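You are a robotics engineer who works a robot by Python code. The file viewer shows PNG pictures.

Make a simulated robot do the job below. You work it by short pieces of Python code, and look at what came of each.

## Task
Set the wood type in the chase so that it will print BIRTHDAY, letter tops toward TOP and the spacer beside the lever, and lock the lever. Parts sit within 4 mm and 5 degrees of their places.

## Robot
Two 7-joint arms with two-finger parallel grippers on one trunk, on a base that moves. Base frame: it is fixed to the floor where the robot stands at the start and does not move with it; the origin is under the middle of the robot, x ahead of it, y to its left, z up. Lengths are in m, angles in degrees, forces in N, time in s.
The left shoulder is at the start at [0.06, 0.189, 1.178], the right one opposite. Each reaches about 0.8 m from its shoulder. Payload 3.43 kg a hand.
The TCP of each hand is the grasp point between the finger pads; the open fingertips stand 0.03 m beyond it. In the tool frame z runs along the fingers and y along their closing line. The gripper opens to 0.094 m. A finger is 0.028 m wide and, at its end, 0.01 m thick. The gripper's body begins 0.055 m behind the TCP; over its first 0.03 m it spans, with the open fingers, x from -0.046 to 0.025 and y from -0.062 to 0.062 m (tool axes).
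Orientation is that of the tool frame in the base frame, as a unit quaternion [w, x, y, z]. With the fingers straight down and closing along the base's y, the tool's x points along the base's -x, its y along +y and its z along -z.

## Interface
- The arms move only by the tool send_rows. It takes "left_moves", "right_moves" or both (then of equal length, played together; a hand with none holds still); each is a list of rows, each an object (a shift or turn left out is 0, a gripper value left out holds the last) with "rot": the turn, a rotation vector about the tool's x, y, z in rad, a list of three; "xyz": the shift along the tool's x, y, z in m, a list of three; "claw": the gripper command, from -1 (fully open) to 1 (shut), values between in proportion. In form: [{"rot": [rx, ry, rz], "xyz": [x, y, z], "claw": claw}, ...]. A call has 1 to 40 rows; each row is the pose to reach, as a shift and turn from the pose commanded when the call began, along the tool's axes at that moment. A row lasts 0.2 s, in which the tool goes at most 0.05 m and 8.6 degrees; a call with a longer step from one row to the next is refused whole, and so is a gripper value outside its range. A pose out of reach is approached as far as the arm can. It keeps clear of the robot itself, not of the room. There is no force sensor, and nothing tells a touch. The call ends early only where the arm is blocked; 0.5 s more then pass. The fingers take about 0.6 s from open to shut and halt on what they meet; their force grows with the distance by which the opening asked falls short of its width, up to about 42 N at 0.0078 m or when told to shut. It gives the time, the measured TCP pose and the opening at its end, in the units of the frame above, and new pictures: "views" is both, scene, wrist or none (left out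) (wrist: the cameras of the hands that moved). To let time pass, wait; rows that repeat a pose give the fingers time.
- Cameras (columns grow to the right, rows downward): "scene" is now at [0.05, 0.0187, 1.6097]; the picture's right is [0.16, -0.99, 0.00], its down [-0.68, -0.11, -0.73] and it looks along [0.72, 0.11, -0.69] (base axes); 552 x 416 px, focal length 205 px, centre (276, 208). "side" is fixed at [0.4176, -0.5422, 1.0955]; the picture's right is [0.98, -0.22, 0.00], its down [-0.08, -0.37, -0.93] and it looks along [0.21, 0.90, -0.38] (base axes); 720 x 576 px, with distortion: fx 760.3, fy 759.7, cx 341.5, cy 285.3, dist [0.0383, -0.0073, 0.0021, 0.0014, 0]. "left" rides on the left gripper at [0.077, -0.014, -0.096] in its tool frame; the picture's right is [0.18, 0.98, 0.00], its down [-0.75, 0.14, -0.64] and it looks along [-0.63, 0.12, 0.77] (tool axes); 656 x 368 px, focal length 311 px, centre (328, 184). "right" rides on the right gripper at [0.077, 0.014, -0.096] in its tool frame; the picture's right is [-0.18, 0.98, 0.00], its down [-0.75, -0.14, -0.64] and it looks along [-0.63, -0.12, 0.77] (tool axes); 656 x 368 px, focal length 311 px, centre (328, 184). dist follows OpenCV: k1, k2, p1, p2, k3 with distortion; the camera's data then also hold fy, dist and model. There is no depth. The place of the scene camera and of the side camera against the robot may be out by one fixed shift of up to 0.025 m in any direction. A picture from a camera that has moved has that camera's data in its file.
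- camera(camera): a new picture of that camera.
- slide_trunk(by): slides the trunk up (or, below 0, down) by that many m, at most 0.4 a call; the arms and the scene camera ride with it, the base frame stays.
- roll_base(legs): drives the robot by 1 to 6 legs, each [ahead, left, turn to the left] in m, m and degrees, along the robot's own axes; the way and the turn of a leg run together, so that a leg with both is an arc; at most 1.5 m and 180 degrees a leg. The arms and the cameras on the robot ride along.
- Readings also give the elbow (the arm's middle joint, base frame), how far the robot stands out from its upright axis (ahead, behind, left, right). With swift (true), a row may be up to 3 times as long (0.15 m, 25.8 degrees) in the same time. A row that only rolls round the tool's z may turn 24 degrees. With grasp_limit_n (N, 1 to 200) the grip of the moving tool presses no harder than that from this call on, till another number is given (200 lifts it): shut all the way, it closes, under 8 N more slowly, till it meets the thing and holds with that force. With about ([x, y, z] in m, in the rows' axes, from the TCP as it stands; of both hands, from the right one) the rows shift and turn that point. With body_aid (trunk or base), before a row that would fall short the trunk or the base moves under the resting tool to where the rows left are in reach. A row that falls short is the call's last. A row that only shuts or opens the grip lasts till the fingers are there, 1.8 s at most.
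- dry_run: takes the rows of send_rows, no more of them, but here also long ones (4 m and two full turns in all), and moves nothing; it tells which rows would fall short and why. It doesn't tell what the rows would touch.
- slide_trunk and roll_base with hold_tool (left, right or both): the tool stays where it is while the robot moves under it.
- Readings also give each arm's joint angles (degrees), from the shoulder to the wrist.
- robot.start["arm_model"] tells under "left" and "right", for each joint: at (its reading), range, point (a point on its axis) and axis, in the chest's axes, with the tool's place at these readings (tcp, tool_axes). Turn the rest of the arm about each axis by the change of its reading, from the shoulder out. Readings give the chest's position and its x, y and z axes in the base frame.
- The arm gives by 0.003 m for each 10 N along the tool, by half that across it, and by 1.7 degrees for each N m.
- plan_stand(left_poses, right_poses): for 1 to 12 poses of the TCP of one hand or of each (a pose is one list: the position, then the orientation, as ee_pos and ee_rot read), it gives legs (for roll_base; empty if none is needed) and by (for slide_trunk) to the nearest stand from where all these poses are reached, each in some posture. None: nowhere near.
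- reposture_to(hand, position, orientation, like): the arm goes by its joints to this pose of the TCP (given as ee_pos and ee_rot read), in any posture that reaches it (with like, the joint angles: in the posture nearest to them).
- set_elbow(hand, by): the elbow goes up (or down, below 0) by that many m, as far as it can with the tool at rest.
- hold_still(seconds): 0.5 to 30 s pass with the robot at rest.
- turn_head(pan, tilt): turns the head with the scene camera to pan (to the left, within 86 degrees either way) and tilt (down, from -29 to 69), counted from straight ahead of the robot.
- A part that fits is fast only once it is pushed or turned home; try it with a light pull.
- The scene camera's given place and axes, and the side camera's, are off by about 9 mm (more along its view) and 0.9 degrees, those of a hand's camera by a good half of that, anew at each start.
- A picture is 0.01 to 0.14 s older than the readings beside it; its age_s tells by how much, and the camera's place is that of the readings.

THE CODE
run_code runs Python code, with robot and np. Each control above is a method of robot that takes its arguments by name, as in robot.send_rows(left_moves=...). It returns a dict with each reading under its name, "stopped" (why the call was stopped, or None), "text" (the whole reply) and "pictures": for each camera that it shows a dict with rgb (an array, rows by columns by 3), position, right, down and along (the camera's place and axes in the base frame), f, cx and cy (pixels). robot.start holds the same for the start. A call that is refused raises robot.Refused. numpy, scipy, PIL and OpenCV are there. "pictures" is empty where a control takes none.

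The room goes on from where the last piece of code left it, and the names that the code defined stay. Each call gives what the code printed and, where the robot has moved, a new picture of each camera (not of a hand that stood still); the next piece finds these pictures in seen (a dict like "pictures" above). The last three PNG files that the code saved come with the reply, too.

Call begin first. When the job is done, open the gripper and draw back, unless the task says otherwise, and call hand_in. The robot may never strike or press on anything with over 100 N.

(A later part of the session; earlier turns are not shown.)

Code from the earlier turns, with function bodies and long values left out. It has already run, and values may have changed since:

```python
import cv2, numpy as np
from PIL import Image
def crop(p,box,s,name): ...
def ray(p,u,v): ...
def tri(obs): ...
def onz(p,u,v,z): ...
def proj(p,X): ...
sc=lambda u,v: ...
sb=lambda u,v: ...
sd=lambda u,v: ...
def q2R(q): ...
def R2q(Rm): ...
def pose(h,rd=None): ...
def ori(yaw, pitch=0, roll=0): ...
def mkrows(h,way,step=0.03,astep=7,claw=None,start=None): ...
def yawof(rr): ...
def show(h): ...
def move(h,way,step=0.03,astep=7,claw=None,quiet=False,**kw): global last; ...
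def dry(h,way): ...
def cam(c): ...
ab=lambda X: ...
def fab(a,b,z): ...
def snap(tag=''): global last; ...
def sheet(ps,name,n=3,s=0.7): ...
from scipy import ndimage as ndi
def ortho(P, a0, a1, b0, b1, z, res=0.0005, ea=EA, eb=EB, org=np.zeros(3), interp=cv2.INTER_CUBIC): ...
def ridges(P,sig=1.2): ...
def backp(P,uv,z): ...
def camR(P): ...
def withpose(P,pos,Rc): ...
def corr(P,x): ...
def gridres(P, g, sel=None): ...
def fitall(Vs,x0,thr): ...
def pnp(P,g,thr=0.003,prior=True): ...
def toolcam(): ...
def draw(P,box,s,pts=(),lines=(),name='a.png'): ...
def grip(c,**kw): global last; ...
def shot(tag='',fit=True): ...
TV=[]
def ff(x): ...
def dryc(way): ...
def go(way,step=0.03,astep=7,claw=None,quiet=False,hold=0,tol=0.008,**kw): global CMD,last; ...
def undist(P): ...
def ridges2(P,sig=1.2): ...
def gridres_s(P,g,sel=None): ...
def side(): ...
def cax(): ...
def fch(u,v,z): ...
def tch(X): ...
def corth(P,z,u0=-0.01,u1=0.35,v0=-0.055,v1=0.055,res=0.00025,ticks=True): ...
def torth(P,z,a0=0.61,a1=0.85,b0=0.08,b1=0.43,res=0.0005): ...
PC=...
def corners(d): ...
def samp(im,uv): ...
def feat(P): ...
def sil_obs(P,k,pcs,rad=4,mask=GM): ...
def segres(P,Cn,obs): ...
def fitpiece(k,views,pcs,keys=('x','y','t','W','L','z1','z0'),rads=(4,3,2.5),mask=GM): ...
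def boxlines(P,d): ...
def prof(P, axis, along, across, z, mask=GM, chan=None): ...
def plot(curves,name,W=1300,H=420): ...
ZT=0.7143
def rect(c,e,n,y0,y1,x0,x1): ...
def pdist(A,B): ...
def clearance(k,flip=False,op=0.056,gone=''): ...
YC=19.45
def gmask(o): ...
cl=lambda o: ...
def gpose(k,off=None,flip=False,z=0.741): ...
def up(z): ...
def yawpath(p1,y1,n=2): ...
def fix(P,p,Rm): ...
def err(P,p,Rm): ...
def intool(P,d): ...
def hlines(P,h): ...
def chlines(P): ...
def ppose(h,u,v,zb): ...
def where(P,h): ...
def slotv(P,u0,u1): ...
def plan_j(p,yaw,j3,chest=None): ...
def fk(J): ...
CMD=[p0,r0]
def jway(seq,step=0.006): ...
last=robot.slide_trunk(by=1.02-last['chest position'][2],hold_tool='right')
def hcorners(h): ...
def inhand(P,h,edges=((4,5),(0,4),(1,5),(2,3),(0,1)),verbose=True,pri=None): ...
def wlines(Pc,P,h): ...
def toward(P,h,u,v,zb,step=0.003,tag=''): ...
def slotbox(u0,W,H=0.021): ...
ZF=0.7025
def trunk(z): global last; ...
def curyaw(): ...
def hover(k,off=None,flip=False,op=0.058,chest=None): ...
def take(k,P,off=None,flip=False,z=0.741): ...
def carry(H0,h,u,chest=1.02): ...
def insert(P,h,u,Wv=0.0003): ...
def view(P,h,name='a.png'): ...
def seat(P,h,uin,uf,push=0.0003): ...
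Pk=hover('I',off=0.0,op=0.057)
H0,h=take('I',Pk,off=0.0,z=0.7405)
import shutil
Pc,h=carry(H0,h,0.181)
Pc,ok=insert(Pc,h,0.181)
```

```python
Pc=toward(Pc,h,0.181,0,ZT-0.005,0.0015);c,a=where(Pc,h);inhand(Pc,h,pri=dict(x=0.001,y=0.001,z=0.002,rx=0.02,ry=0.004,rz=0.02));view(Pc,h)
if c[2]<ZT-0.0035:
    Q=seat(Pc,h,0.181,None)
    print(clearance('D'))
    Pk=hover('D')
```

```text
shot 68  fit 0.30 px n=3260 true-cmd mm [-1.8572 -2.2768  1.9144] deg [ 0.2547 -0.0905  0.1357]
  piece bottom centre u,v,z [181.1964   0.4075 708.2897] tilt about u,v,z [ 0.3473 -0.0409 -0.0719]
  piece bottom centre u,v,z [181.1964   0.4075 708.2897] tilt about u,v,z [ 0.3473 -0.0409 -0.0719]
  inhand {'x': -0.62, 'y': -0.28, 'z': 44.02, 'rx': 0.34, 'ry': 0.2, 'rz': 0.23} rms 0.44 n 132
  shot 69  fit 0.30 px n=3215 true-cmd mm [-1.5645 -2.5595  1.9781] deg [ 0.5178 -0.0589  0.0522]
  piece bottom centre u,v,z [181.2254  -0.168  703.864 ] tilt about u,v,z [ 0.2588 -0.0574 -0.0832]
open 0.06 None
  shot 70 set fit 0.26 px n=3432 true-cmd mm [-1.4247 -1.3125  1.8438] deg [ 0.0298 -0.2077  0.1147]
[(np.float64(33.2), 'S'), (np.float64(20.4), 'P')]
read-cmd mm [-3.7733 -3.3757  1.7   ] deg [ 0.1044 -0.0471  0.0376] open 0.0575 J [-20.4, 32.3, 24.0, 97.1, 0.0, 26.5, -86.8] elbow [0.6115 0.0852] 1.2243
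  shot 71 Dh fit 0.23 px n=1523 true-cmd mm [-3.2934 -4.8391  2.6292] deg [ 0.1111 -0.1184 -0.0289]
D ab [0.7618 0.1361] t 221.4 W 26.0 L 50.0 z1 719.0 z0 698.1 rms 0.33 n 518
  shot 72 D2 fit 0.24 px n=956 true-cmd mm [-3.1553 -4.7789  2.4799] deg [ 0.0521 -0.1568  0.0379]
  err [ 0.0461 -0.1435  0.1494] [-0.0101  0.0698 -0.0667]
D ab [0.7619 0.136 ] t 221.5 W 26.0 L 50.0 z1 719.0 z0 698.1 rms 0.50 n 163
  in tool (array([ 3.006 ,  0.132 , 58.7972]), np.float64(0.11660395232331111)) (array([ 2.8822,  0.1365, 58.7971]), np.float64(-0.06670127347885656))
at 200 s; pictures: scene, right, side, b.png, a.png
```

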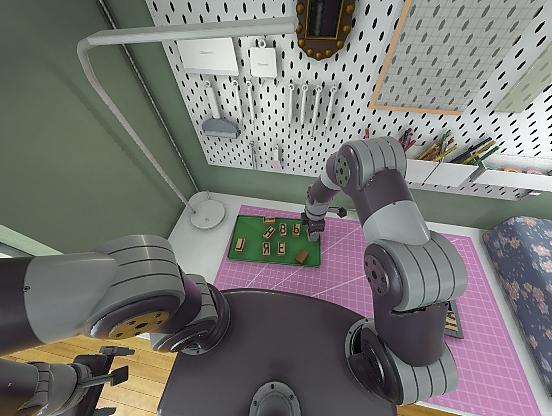

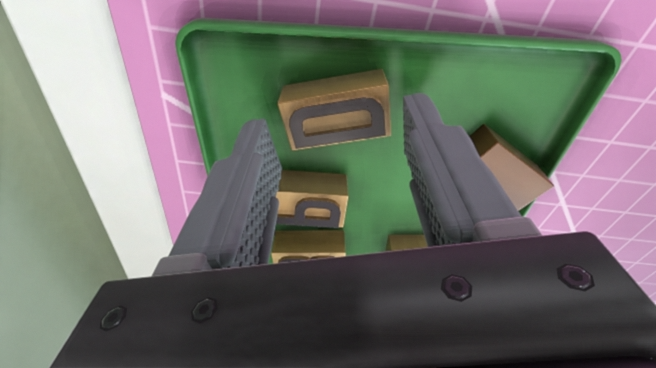

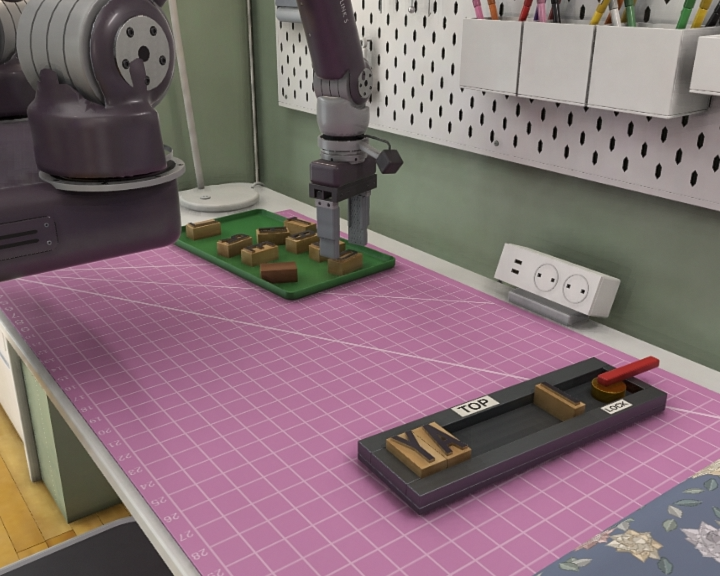

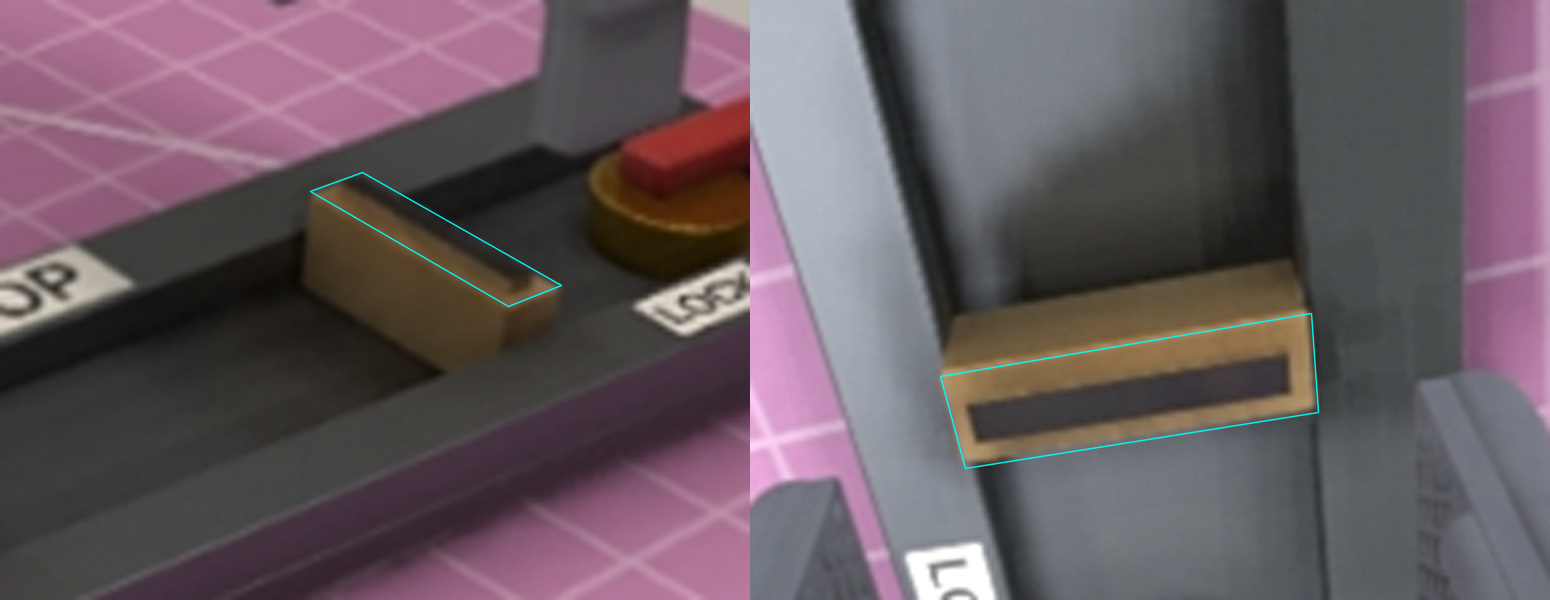

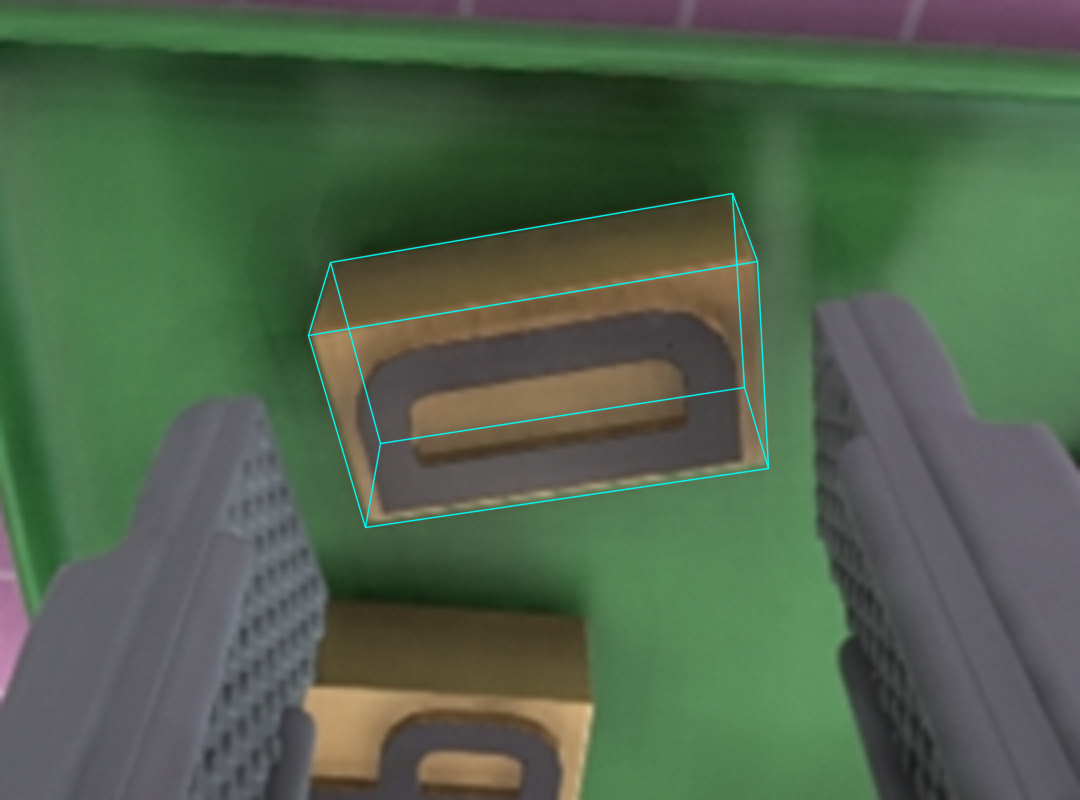

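```python
def insert(P,h,u,Wv=0.00035):
    P=toward(P,h,u,0,ZT+0.0025,0.004)
    for it in range(3):
        c=tch(P['T'][0]+P['T'][1].apply([h['x'],h['y'],h['z']]))
        if abs(c[1])<Wv: break
        P=toward(P,h,u,0,ZT+0.002,0.002)
    P=toward(P,h,u,0,ZT-0.0038,0.002)
    c,a=where(P,h);h2=inhand(P,h,edges=((2,3),(0,1),(0,4),(1,5)),pri=dict(x=0.0003,y=0.001,z=0.002,rx=0.02,ry=0.004,rz=0.02))
    view(P,h)
    ok=bool(c[2]<ZT-0.0023 and abs(a[0])<0.8 and abs(h2['z']-h['z'])<0.0013 and abs(h2['rx'])<0.025)
    print('entered',ok);return P,ok
H0,h=take('D',Pk,z=0.7405)
shutil.copy('a.png','c.png')
Pc,h=carry(H0,h,0.071)
Pc,ok=insert(Pc,h,0.071)
if ok: Q=seat(Pc,h,0.070,0.065)
```

```text
shot 73 D3 fit 0.24 px n=704 true-cmd mm [-2.5123 -4.3722  3.684 ] deg [ 0.0734 -0.2496  0.1294]
  err [ 0.1196 -0.7513 -1.2041] [ 0.0837  0.0454 -0.0915]
open 0.0491 None
  shot 74 D4 fit 0.20 px n=725 true-cmd mm [-3.0864 -4.116   2.869 ] deg [ 0.1859 -0.15    0.1681]
  shot 75 D5 fit 0.22 px n=1604 true-cmd mm [-2.5677 -4.9138  3.2108] deg [ 0.1646 -0.0252  0.0959]
  inhand {'x': 2.17, 'y': -0.17, 'z': 43.88, 'rx': -0.01, 'ry': -0.12, 'rz': 0.16, 'L': 50.02} rms 0.21 n 109
read-cmd mm [-2.2762 -2.8717  1.5226] deg [-0.045  -0.2466 -0.0277] open 0.0491 J [58.0, 25.8, 28.8, 104.5, 0.0, 21.0, -53.3] elbow [ 0.5088 -0.1807] 1.2372
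  shot 76 over fit 0.23 px n=3616 true-cmd mm [-0.9586 -4.0546  1.2011] deg [ 0.1578 -0.1496 -0.0002]
  inhand {'x': 2.06, 'y': -0.08, 'z': 43.9, 'rx': -0.01, 'ry': -0.08, 'rz': 0.12, 'L': 49.95} rms 0.16 n 112
  piece bottom centre u,v,z [ 68.9997  -3.339  747.4795] tilt about u,v,z [ 0.1011 -0.0698  0.0387]
  shot 77  fit 0.25 px n=3603 true-cmd mm [-0.861  -3.3395  1.6086] deg [ 0.0774 -0.1253  0.178 ]
  piece bottom centre u,v,z [ 71.2925   0.5831 728.7095] tilt about u,v,z [-0.068   0.0495  0.1781]
  inhand {'x': 2.17, 'y': -0.05, 'z': 43.88, 'rx': -0.01, 'ry': 0.2, 'rz': 0.07, 'L': 49.98} rms 0.20 n 117
  shot 78  fit 0.26 px n=3500 true-cmd mm [-1.3739 -3.0658  2.538 ] deg [ 0.0001 -0.0713  0.404 ]
  piece bottom centre u,v,z [ 70.5493   0.3778 717.7324] tilt about u,v,z [-0.0553  0.0765  0.2259]
  shot 79  fit 0.26 px n=3489 true-cmd mm [-1.5102 -3.017   3.1501] deg [-0.0537 -0.0183  0.2825]
  piece bottom centre u,v,z [ 70.8356   0.0706 716.9148] tilt about u,v,z [-0.0333  0.0678 -0.1215]
  shot 80  fit 0.27 px n=3443 true-cmd mm [-0.9255 -2.8925  2.9131] deg [-0.1021  0.0247  0.0031]
  piece bottom centre u,v,z [ 71.5493  -0.0907 710.2652] tilt about u,v,z [-0.0314  0.0564 -0.2795]
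  piece bottom centre u,v,z [ 71.5493  -0.0907 710.2652] tilt about u,v,z [-0.0314  0.0564 -0.2795]
  inhand {'x': 2.25, 'y': -0.18, 'z': 43.58, 'rx': 0.01, 'ry': 0.09, 'rz': 0.54} rms 0.41 n 89
entered True
  shot 81  fit 0.27 px n=3463 true-cmd mm [-1.5414 -2.5764  2.9032] deg [-0.0852  0.1141  0.2682]
  piece bottom centre u,v,z [ 69.4643   0.528  703.7931] tilt about u,v,z [0.0458 0.0789 0.2651]
  shot 82  fit 0.27 px n=3380 true-cmd mm [-0.6766 -2.5728  2.0779] deg [0.0409 0.1911 0.0038]
  piece bottom centre u,v,z [ 65.493   -0.164  702.4759] tilt about u,v,z [ 0.1442  0.0308 -0.2646]
open 0.0601 None
  shot 83 set fit 0.24 px n=3449 true-cmd mm [-1.2015 -2.5736  2.1494] deg [0.0517 0.1182 0.0236]
at 217 s; pictures: scene, right, side, c.png, a.png, b.png
```

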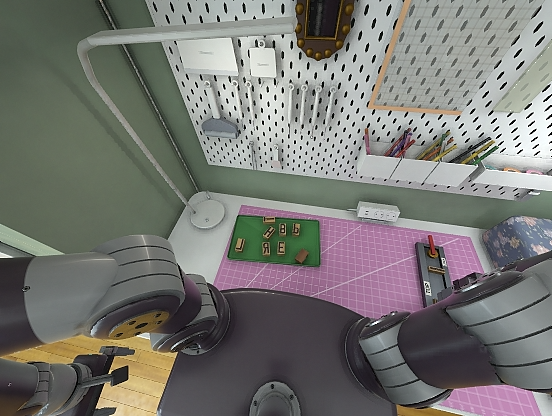

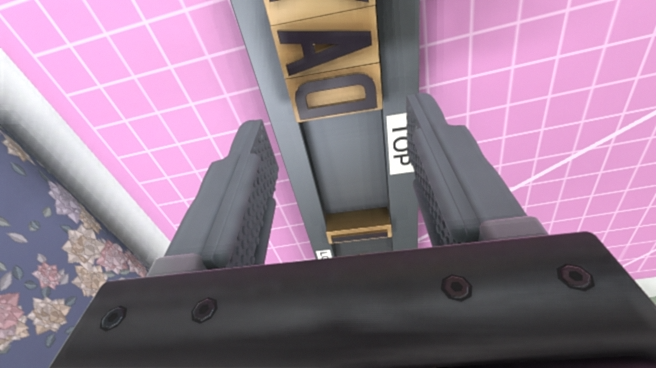

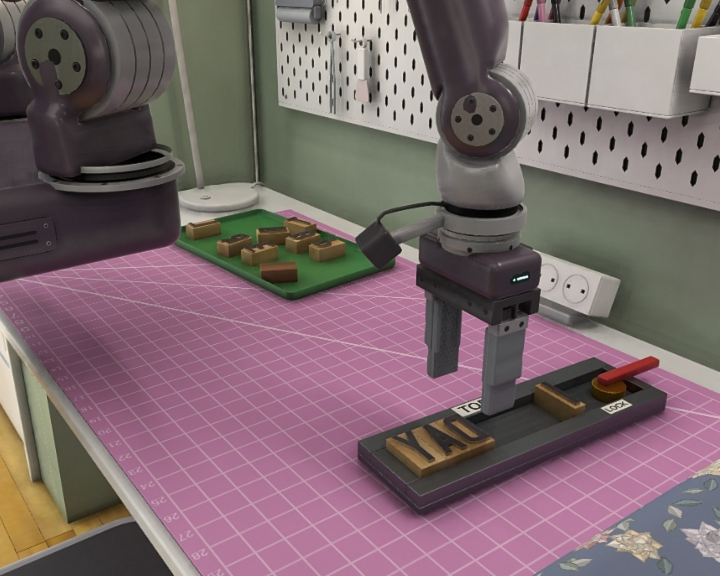

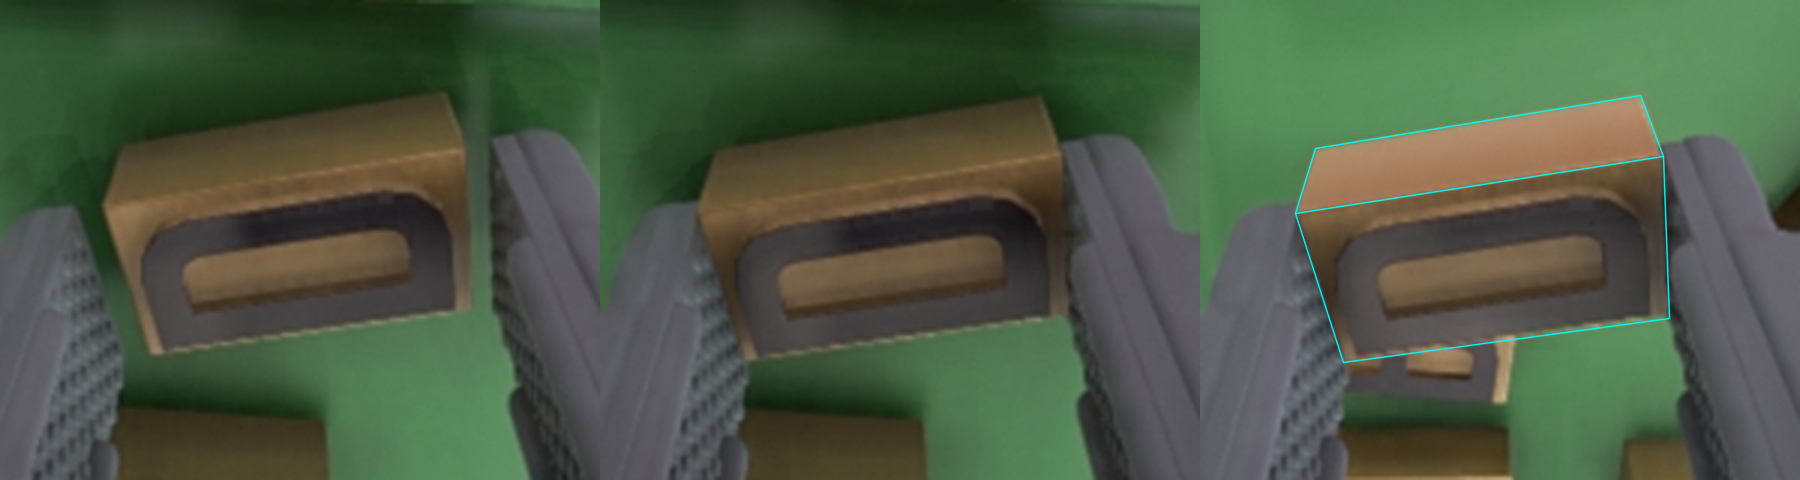

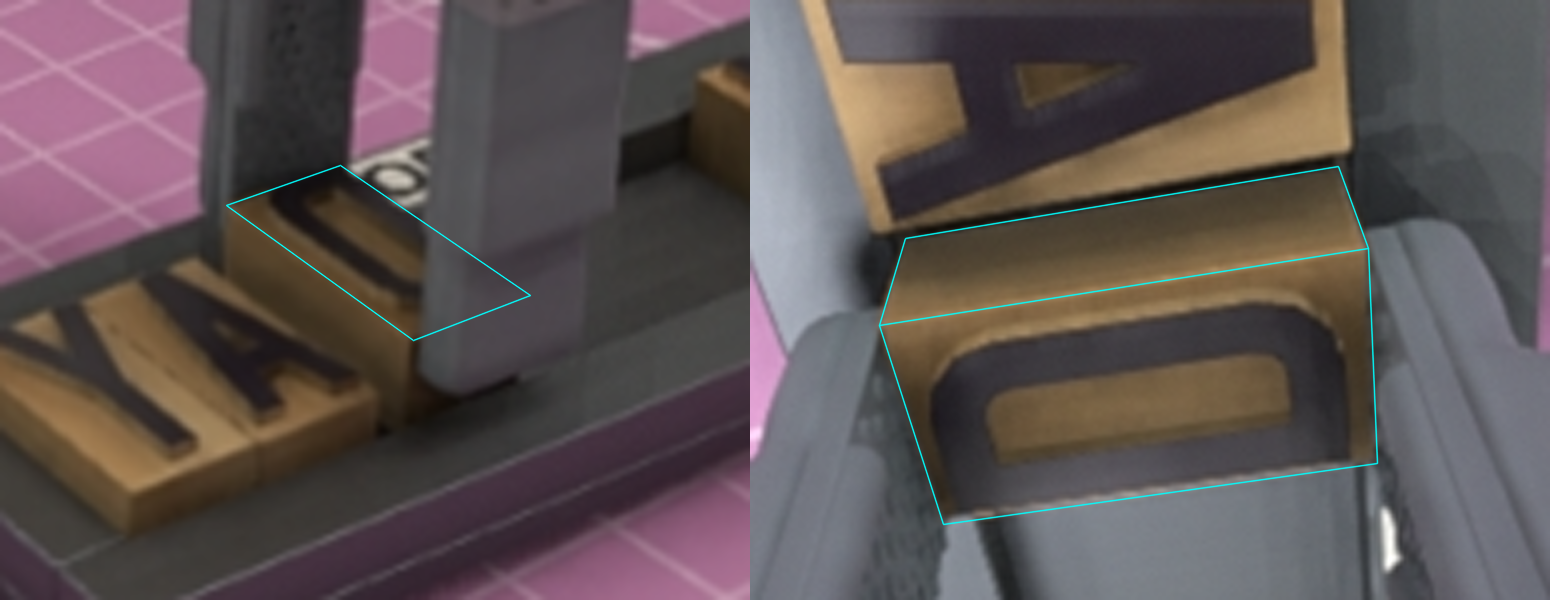

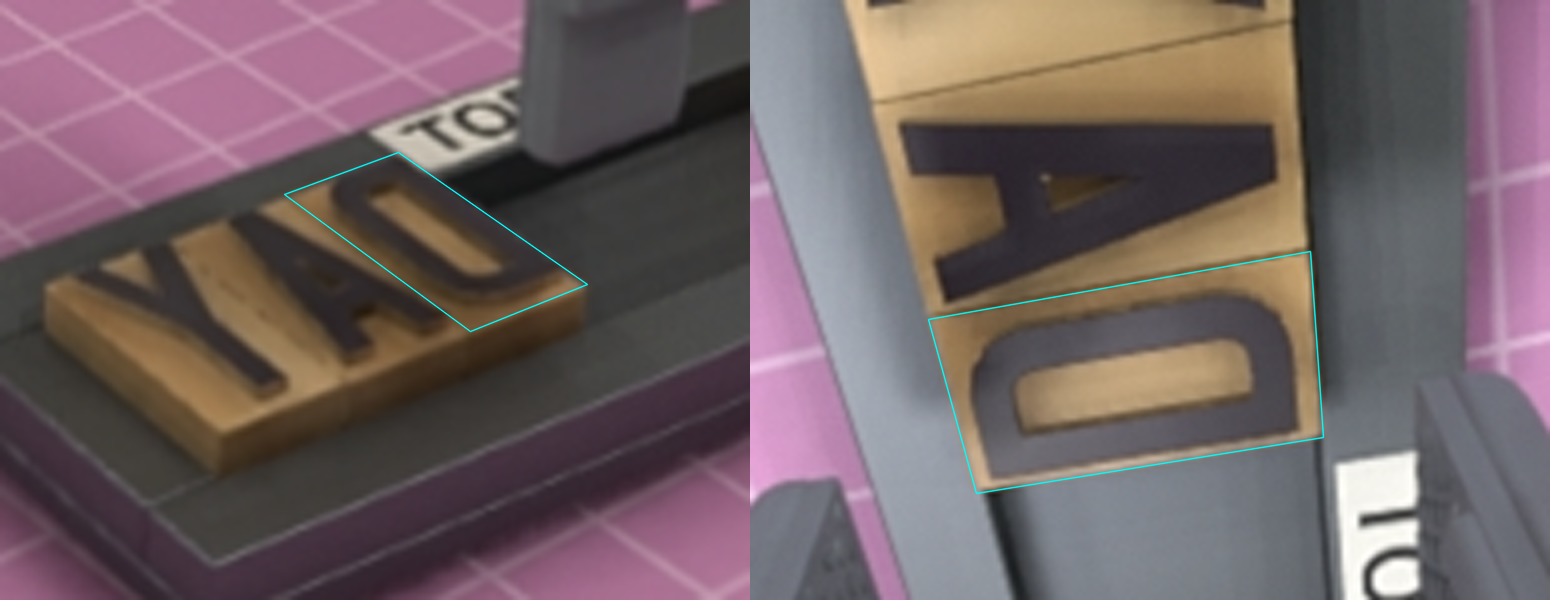

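```python
def face(P,d,z=0.7203,res=0.0001):
    e=np.array([np.cos(d['t']),np.sin(d['t']),0]);n=np.array([-e[1],e[0],0])
    return ortho(P,-0.028,0.028,-0.016,0.016,z,res,e,n,np.array([d['x'],d['y'],0]))
ims=[face(P,PC['H']) for P in (TV[1],TV[2],TV[3],TV[4])]+[face(TV[4],PC['B'])]
Image.fromarray(np.hstack(ims)).save('a.png')
for im in ims[:4]:
    f=im[...,0].astype(float)-im[...,2]
    mid=ndi.gaussian_filter1d(f[:,145:175].mean(1),3,order=1);st_=ndi.gaussian_filter1d((f[:,75:100].mean(1)+f[:,220:245].mean(1))/2,3,order=1)
    a=180+mid[180:300].argmin();b=270+mid[270:380].argmax();c=40+st_[40:120].argmin();d_=440+st_[440:520].argmax()
    print('bar',a,b,'stems',c,d_,'bar offset toward the picture top, mm',((c+d_)-(a+b))/2*0.1)
print(clearance('H'),clearance('H',True))
```

```text
bar 250 310 stems 64 497 bar offset toward the picture top, mm 0.05
bar 249 306 stems 66 496 bar offset toward the picture top, mm 0.35000000000000003
bar 248 304 stems 61 494 bar offset toward the picture top, mm 0.15000000000000002
bar 251 309 stems 63 497 bar offset toward the picture top, mm 0.0
[(np.float64(5.5), 'B'), (np.float64(2.2), 'R')] [(np.float64(5.9), 'R'), (np.float64(6.4), 'T')]
at 217 s; pictures: a.png
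```

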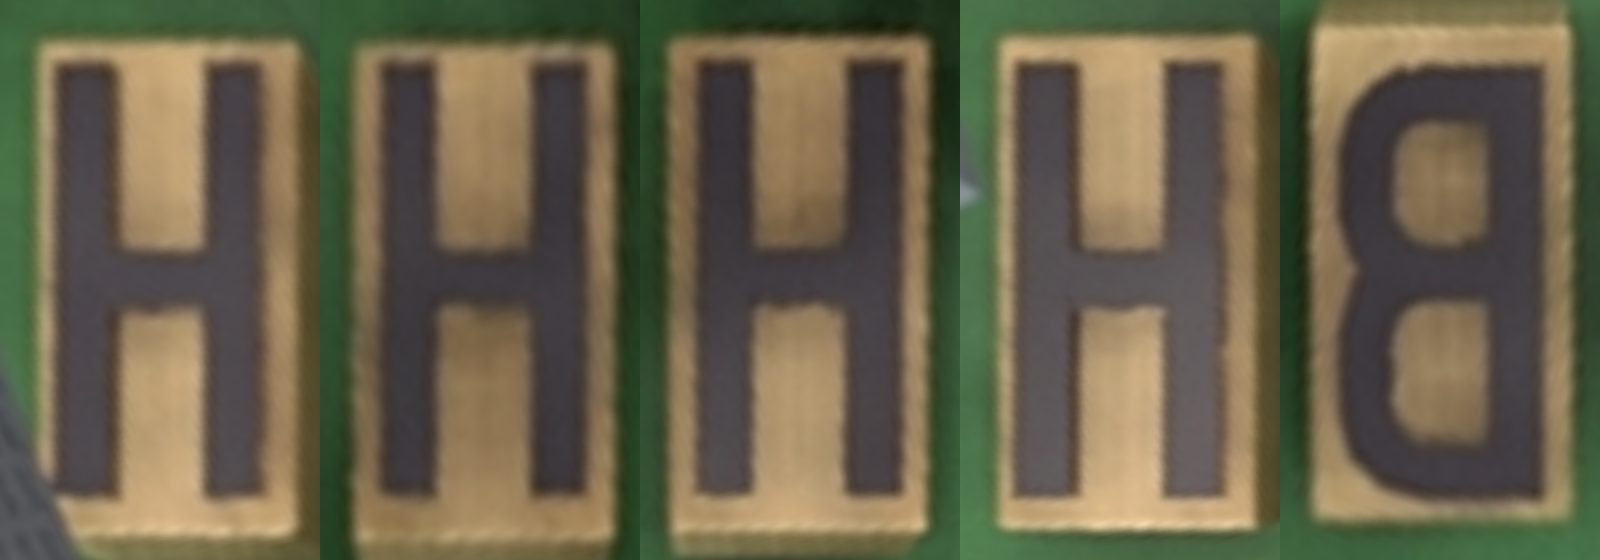

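```python
Pk=hover('H',flip=True,op=0.057)
```

```text
read-cmd mm [-4.1416 -3.0728  1.9   ] deg [ 0.4045 -0.0842  0.0918] open 0.0574 J [-40.8, 42.4, 19.8, 80.0, 0.2, 37.5, -24.2] elbow [0.5894 0.1761] 1.1905
  shot 84 Hh fit 0.18 px n=752 true-cmd mm [-3.0687 -4.3044  3.0892] deg [ 0.12   -0.1468  0.036 ]
H ab [0.7427 0.3001] t -0.9 W 26.0 L 50.0 z1 718.2 z0 698.8 rms 0.34 n 563
  shot 85 H2 fit 0.13 px n=347 true-cmd mm [-2.6356 -3.6132  3.5346] deg [ 0.1737 -0.3466  0.0475]
  err [-0.6979 -0.4222 -0.4455] [ 0.199  -0.0569 -0.0114]
H ab [0.7425 0.3   ] t -0.7 W 26.0 L 50.0 z1 718.2 z0 698.8 rms 0.29 n 150
  in tool (array([ 3.9611,  0.7878, 58.6588]), np.float64(-0.2127842193235687)) (array([ 3.756 ,  0.6266, 58.6596]), np.float64(0.011469399467030536))
at 223 s; pictures: scene, right, side, a.png
```

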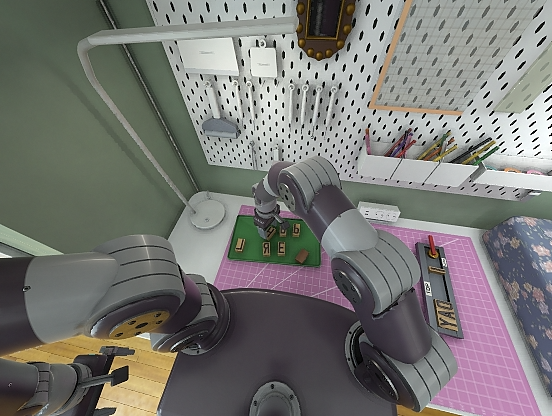

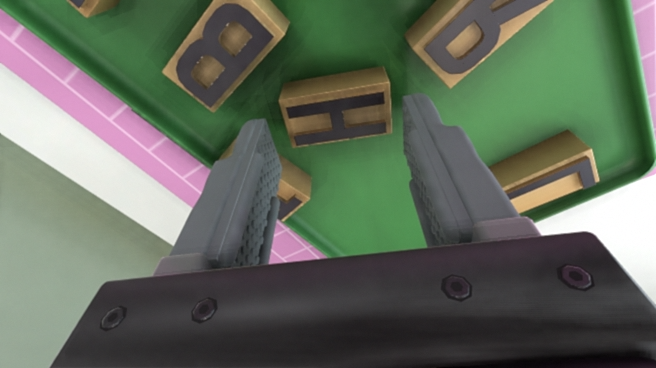

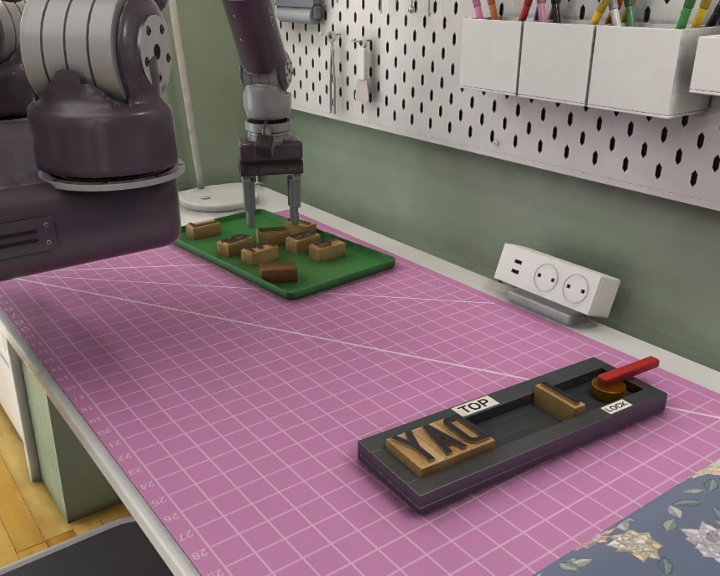

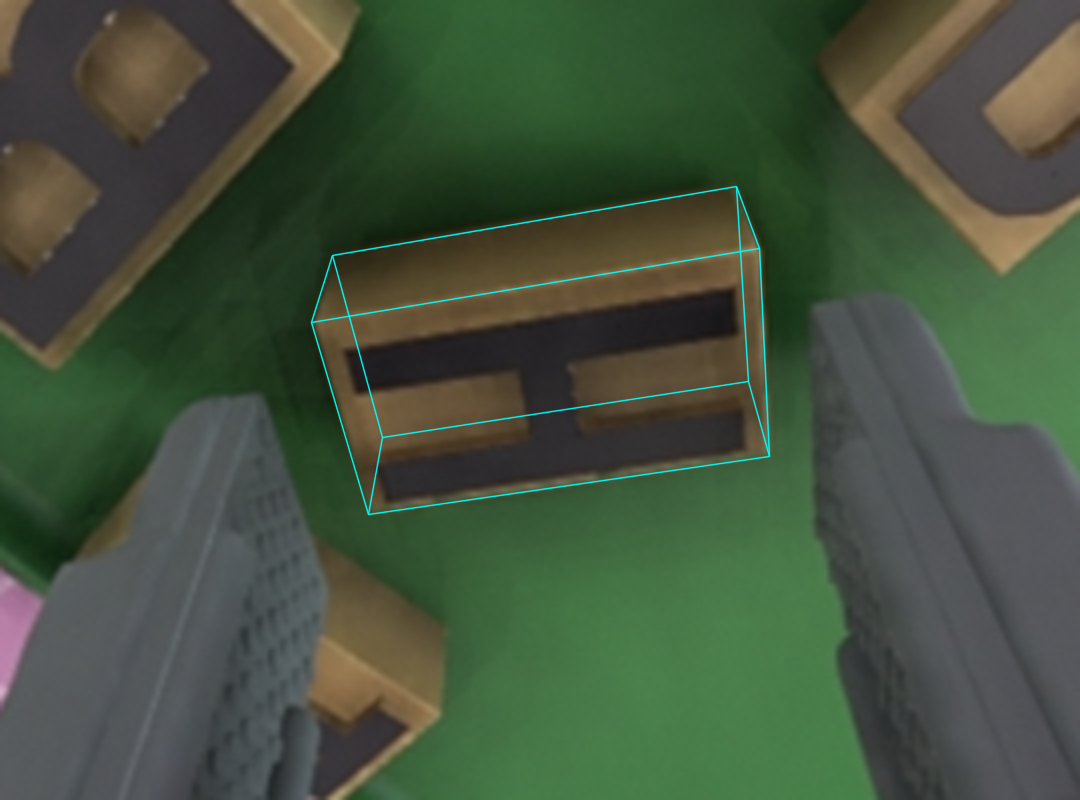

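```python
H0,h=take('H',Pk,flip=True,z=0.7405)
shutil.copy('a.png','c.png')
Pc,h=carry(H0,h,0.097)
Pc,ok=insert(Pc,h,0.097)
if ok: Q=seat(Pc,h,0.096,0.091)
```

```text
shot 86 H3 fit 0.16 px n=292 true-cmd mm [-2.5667 -4.1969  4.018 ] deg [-0.1413 -0.0232  0.0784]
  err [ 0.5825 -0.0781 -0.4833] [-0.3182  0.3203 -0.0303]
open 0.0492 None
  shot 87 H4 fit 0.14 px n=292 true-cmd mm [-2.2392 -4.2167  4.1311] deg [-0.0511  0.0153  0.0531]
  shot 88 H5 fit 0.18 px n=735 true-cmd mm [-2.1294 -4.9708  2.802 ] deg [-0.1171  0.0587  0.0601]
  inhand {'x': 2.18, 'y': -0.19, 'z': 44.11, 'rx': 0.0, 'ry': -0.22, 'rz': -0.01, 'L': 49.95} rms 0.25 n 104
read-cmd mm [-2.2759 -1.5602  1.2017] deg [0.0138 0.1327 0.0161] open 0.0492 J [54.4, 27.0, 29.6, 100.0, -0.4, 23.7, -49.2] elbow [ 0.5212 -0.1782] 1.2297
  shot 89 over fit 0.25 px n=3607 true-cmd mm [-1.6882 -2.1767  1.1528] deg [0.0809 0.0453 0.0644]
  inhand {'x': 2.05, 'y': -0.24, 'z': 44.14, 'rx': -0.02, 'ry': -0.23, 'rz': -0.08, 'L': 49.73} rms 0.31 n 112
  piece bottom centre u,v,z [ 94.8074  -1.48   747.4168] tilt about u,v,z [0.1098 0.2339 0.13  ]
  shot 90  fit 0.26 px n=3512 true-cmd mm [-1.0057 -2.4923  1.4554] deg [0.0878 0.2429 0.2128]
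  piece bottom centre u,v,z [ 97.3973  -0.4747 728.6091] tilt about u,v,z [0.0723 0.1839 0.1485]
  inhand {'x': 2.16, 'y': -0.15, 'z': 44.13, 'rx': -0.02, 'ry': 0.05, 'rz': -0.12, 'L': 49.79} rms 0.23 n 112
  shot 91  fit 0.27 px n=3439 true-cmd mm [-1.9296 -1.9513  2.2753] deg [ 0.0557 -0.0459  0.3681]
  piece bottom centre u,v,z [ 96.5114   0.7153 717.6109] tilt about u,v,z [-0.1257 -0.2621  0.1552]
  shot 92  fit 0.28 px n=3488 true-cmd mm [-1.7226 -1.8403  1.6448] deg [ 0.042  -0.3516  0.0255]
  piece bottom centre u,v,z [ 97.4497  -0.0394 715.6597] tilt about u,v,z [-0.1136 -0.2839 -0.3427]
  shot 93  fit 0.28 px n=3449 true-cmd mm [-1.6597 -2.3253  1.7019] deg [0.2721 0.1033 0.1863]
  piece bottom centre u,v,z [ 96.6264  -0.2015 710.5711] tilt about u,v,z [0.3679 0.3525 0.1616]
  piece bottom centre u,v,z [ 96.6264  -0.2015 710.5711] tilt about u,v,z [0.3679 0.3525 0.1616]
  inhand {'x': 2.34, 'y': -0.17, 'z': 44.66, 'rx': 0.08, 'ry': -0.11, 'rz': 0.48} rms 0.53 n 70
entered True
  shot 94  fit 0.28 px n=3424 true-cmd mm [-1.2182 -2.3683  2.8518] deg [0.1559 0.2717 0.3376]
  piece bottom centre u,v,z [ 96.2508  -0.235  704.9577] tilt about u,v,z [-0.0538  0.197   0.1518]
  shot 95  fit 0.29 px n=3410 true-cmd mm [-0.3164 -1.8061  2.0656] deg [ 0.343  -0.0313 -0.0033]
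  piece bottom centre u,v,z [ 92.0042   0.3004 702.5013] tilt about u,v,z [ 0.0759 -0.347  -0.3418]
open 0.0603 None
  shot 96 set fit 0.25 px n=3421 true-cmd mm [-1.4384 -1.8298  1.787 ] deg [ 0.2685 -0.2305 -0.0075]
at 242 s; pictures: scene, right, side, c.png, a.png, b.png
```

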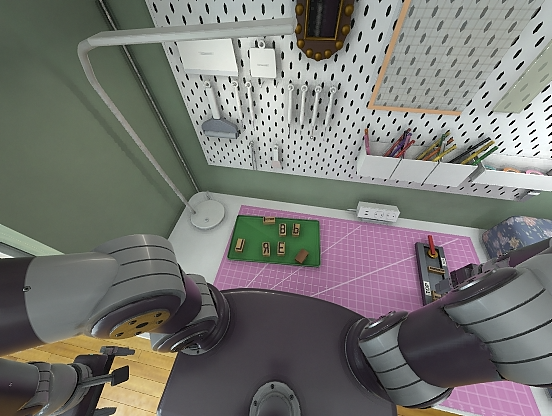

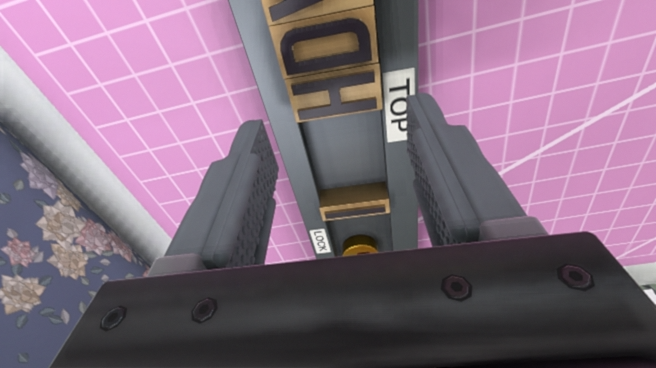

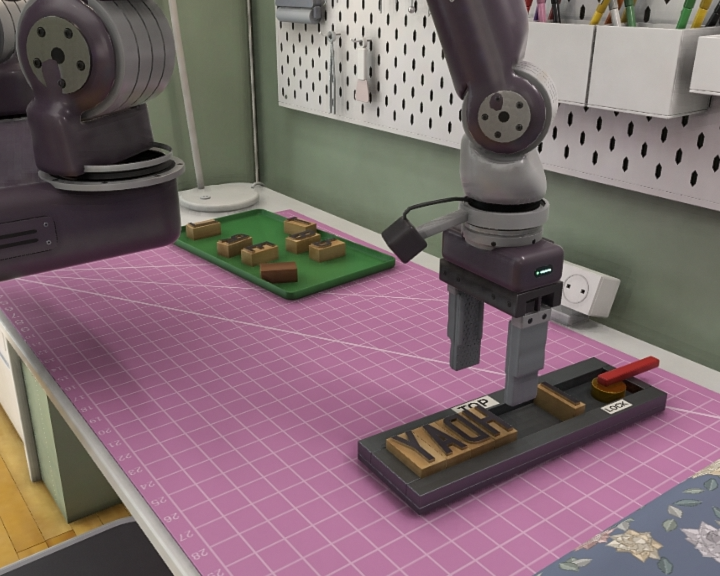

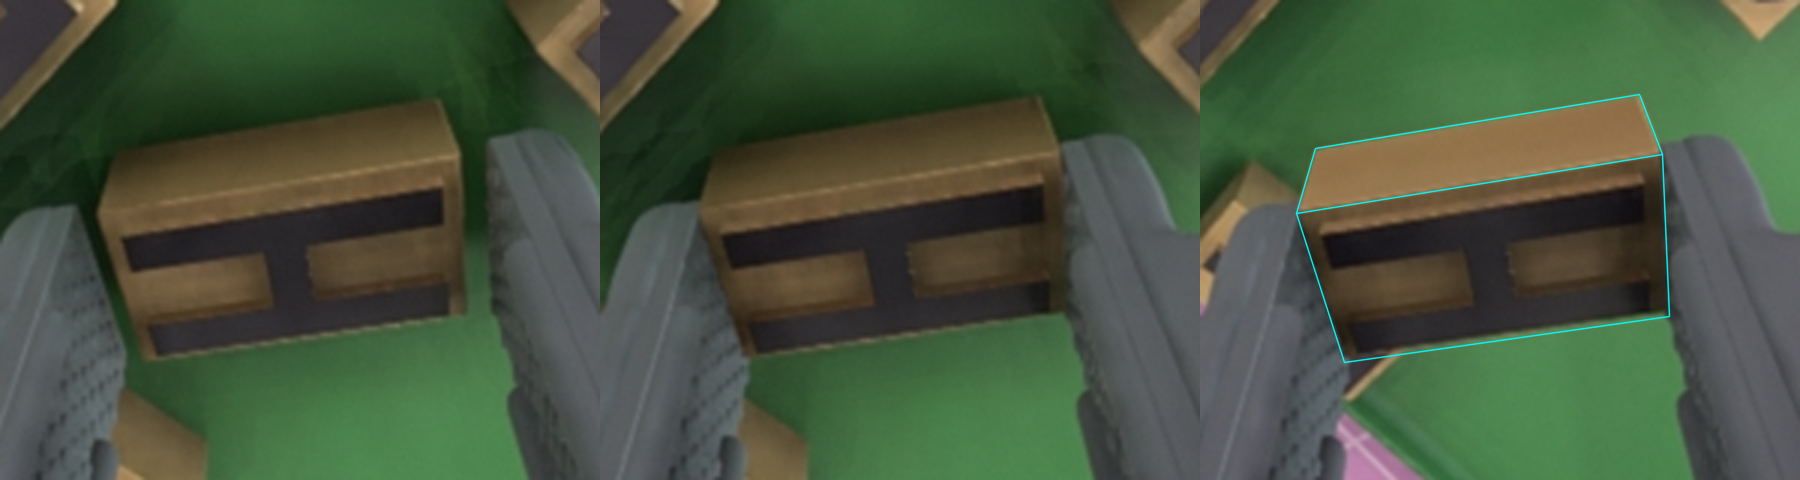

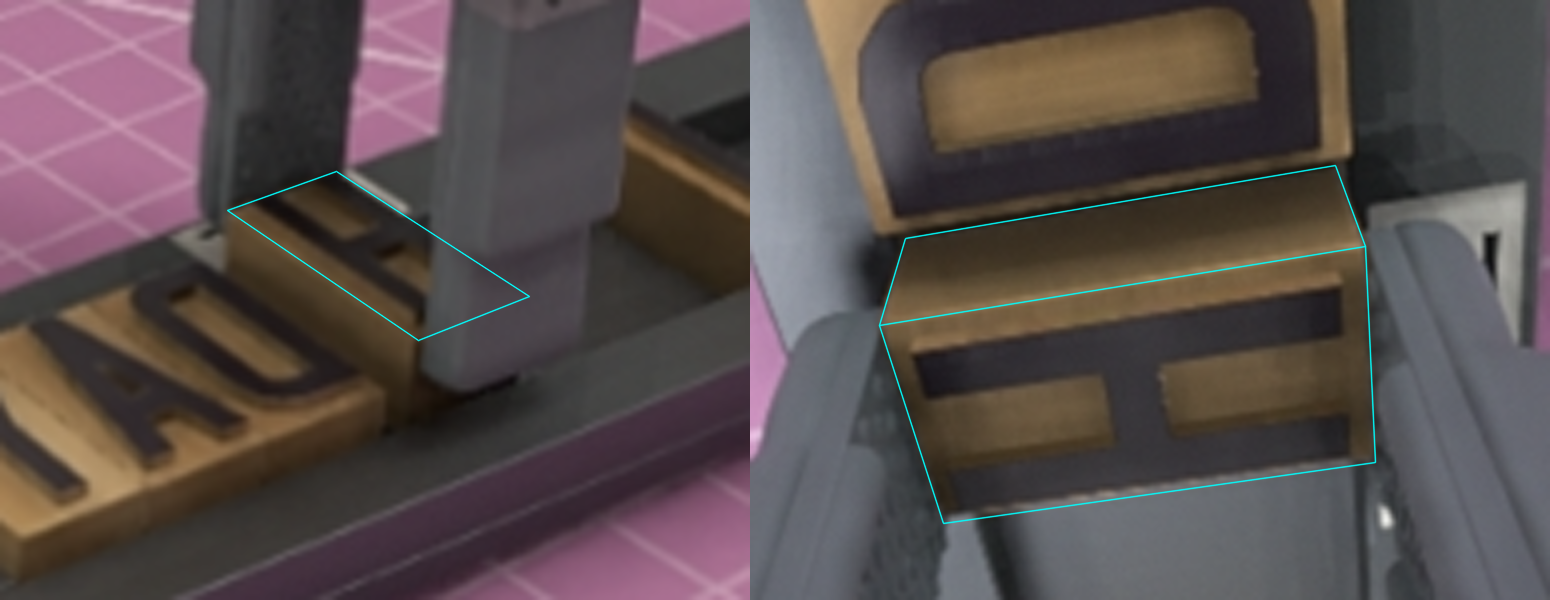

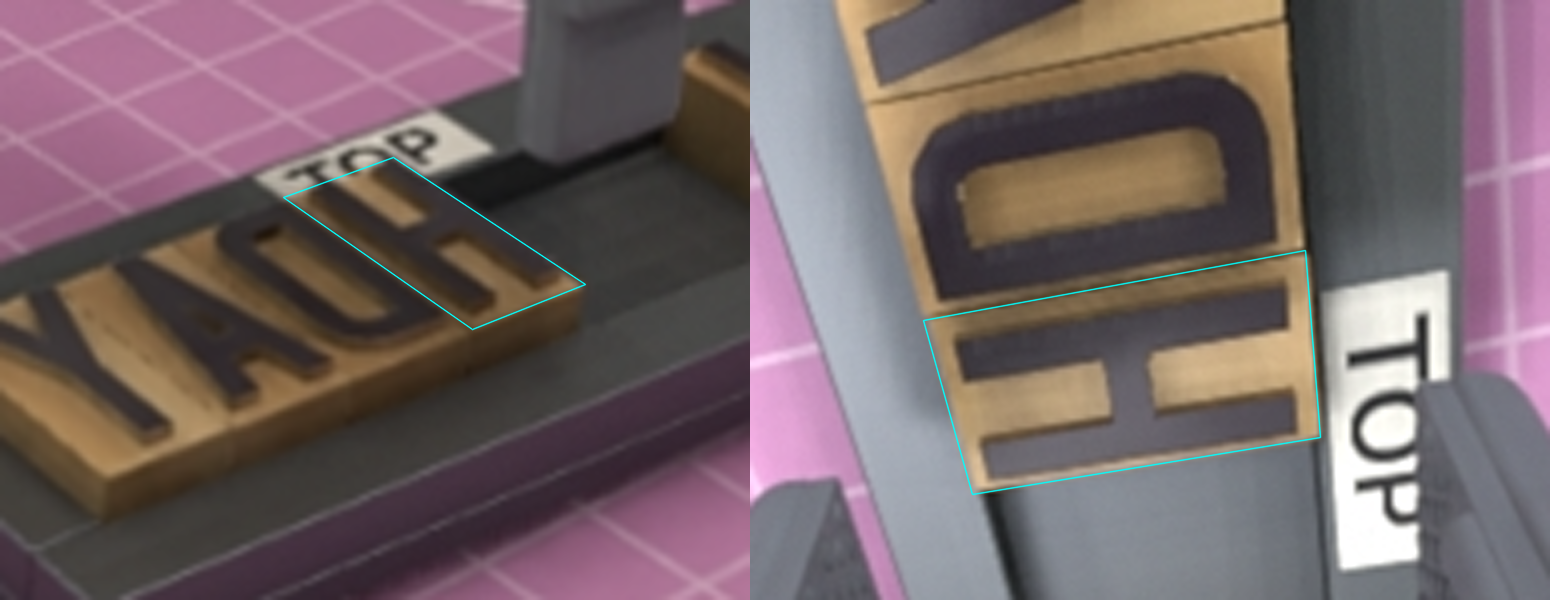

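```python
print(plan_j(gpose('T',z=0.795)[0],36,20,1.02),plan_j(gpose('T',z=0.795)[0],36,20,1.05))
Pk=hover('T',chest=1.05)
```

```text
[-37.1877  50.5177  20.      58.0722   0.      51.4101  25.4877] [-37.1877  54.2346  20.      57.187    0.      48.5784  25.4877]
trunk 1.0508 None [-3.3091 -1.7438  3.    ]
read-cmd mm [-3.447  -1.1045  1.7   ] deg [ 0.0719 -0.2175  0.2416] open 0.058 J [-37.2, 56.4, 13.5, 64.2, -0.1, 45.8, 24.6] elbow [0.6239 0.181 ] 1.1603
  shot 97 Th fit 0.23 px n=484 true-cmd mm [-1.9634 -3.825   1.9325] deg [-0.1623 -0.3922 -0.1579]
T ab [0.8021 0.3117] t 126.7 W 26.0 L 50.0 z1 718.8 z0 698.1 rms 0.40 n 374
  shot 98 T2 fit 0.25 px n=412 true-cmd mm [-2.8655 -4.7745  2.0622] deg [ 0.3293 -0.6559  0.011 ]
  err [ 1.2907 -0.2221 -0.1297] [-0.2356 -0.5051 -0.171 ]
T ab [0.8019 0.3118] t 126.9 W 26.0 L 50.0 z1 718.8 z0 698.1 rms 0.56 n 128
  in tool (array([ 2.3869,  0.096 , 59.0017]), np.float64(0.0020791553208327897)) (array([ 2.2292, -0.0147, 59.0026]), np.float64(-0.16996426036438173))
at 250 s; pictures: scene, right, left, side, a.png
```

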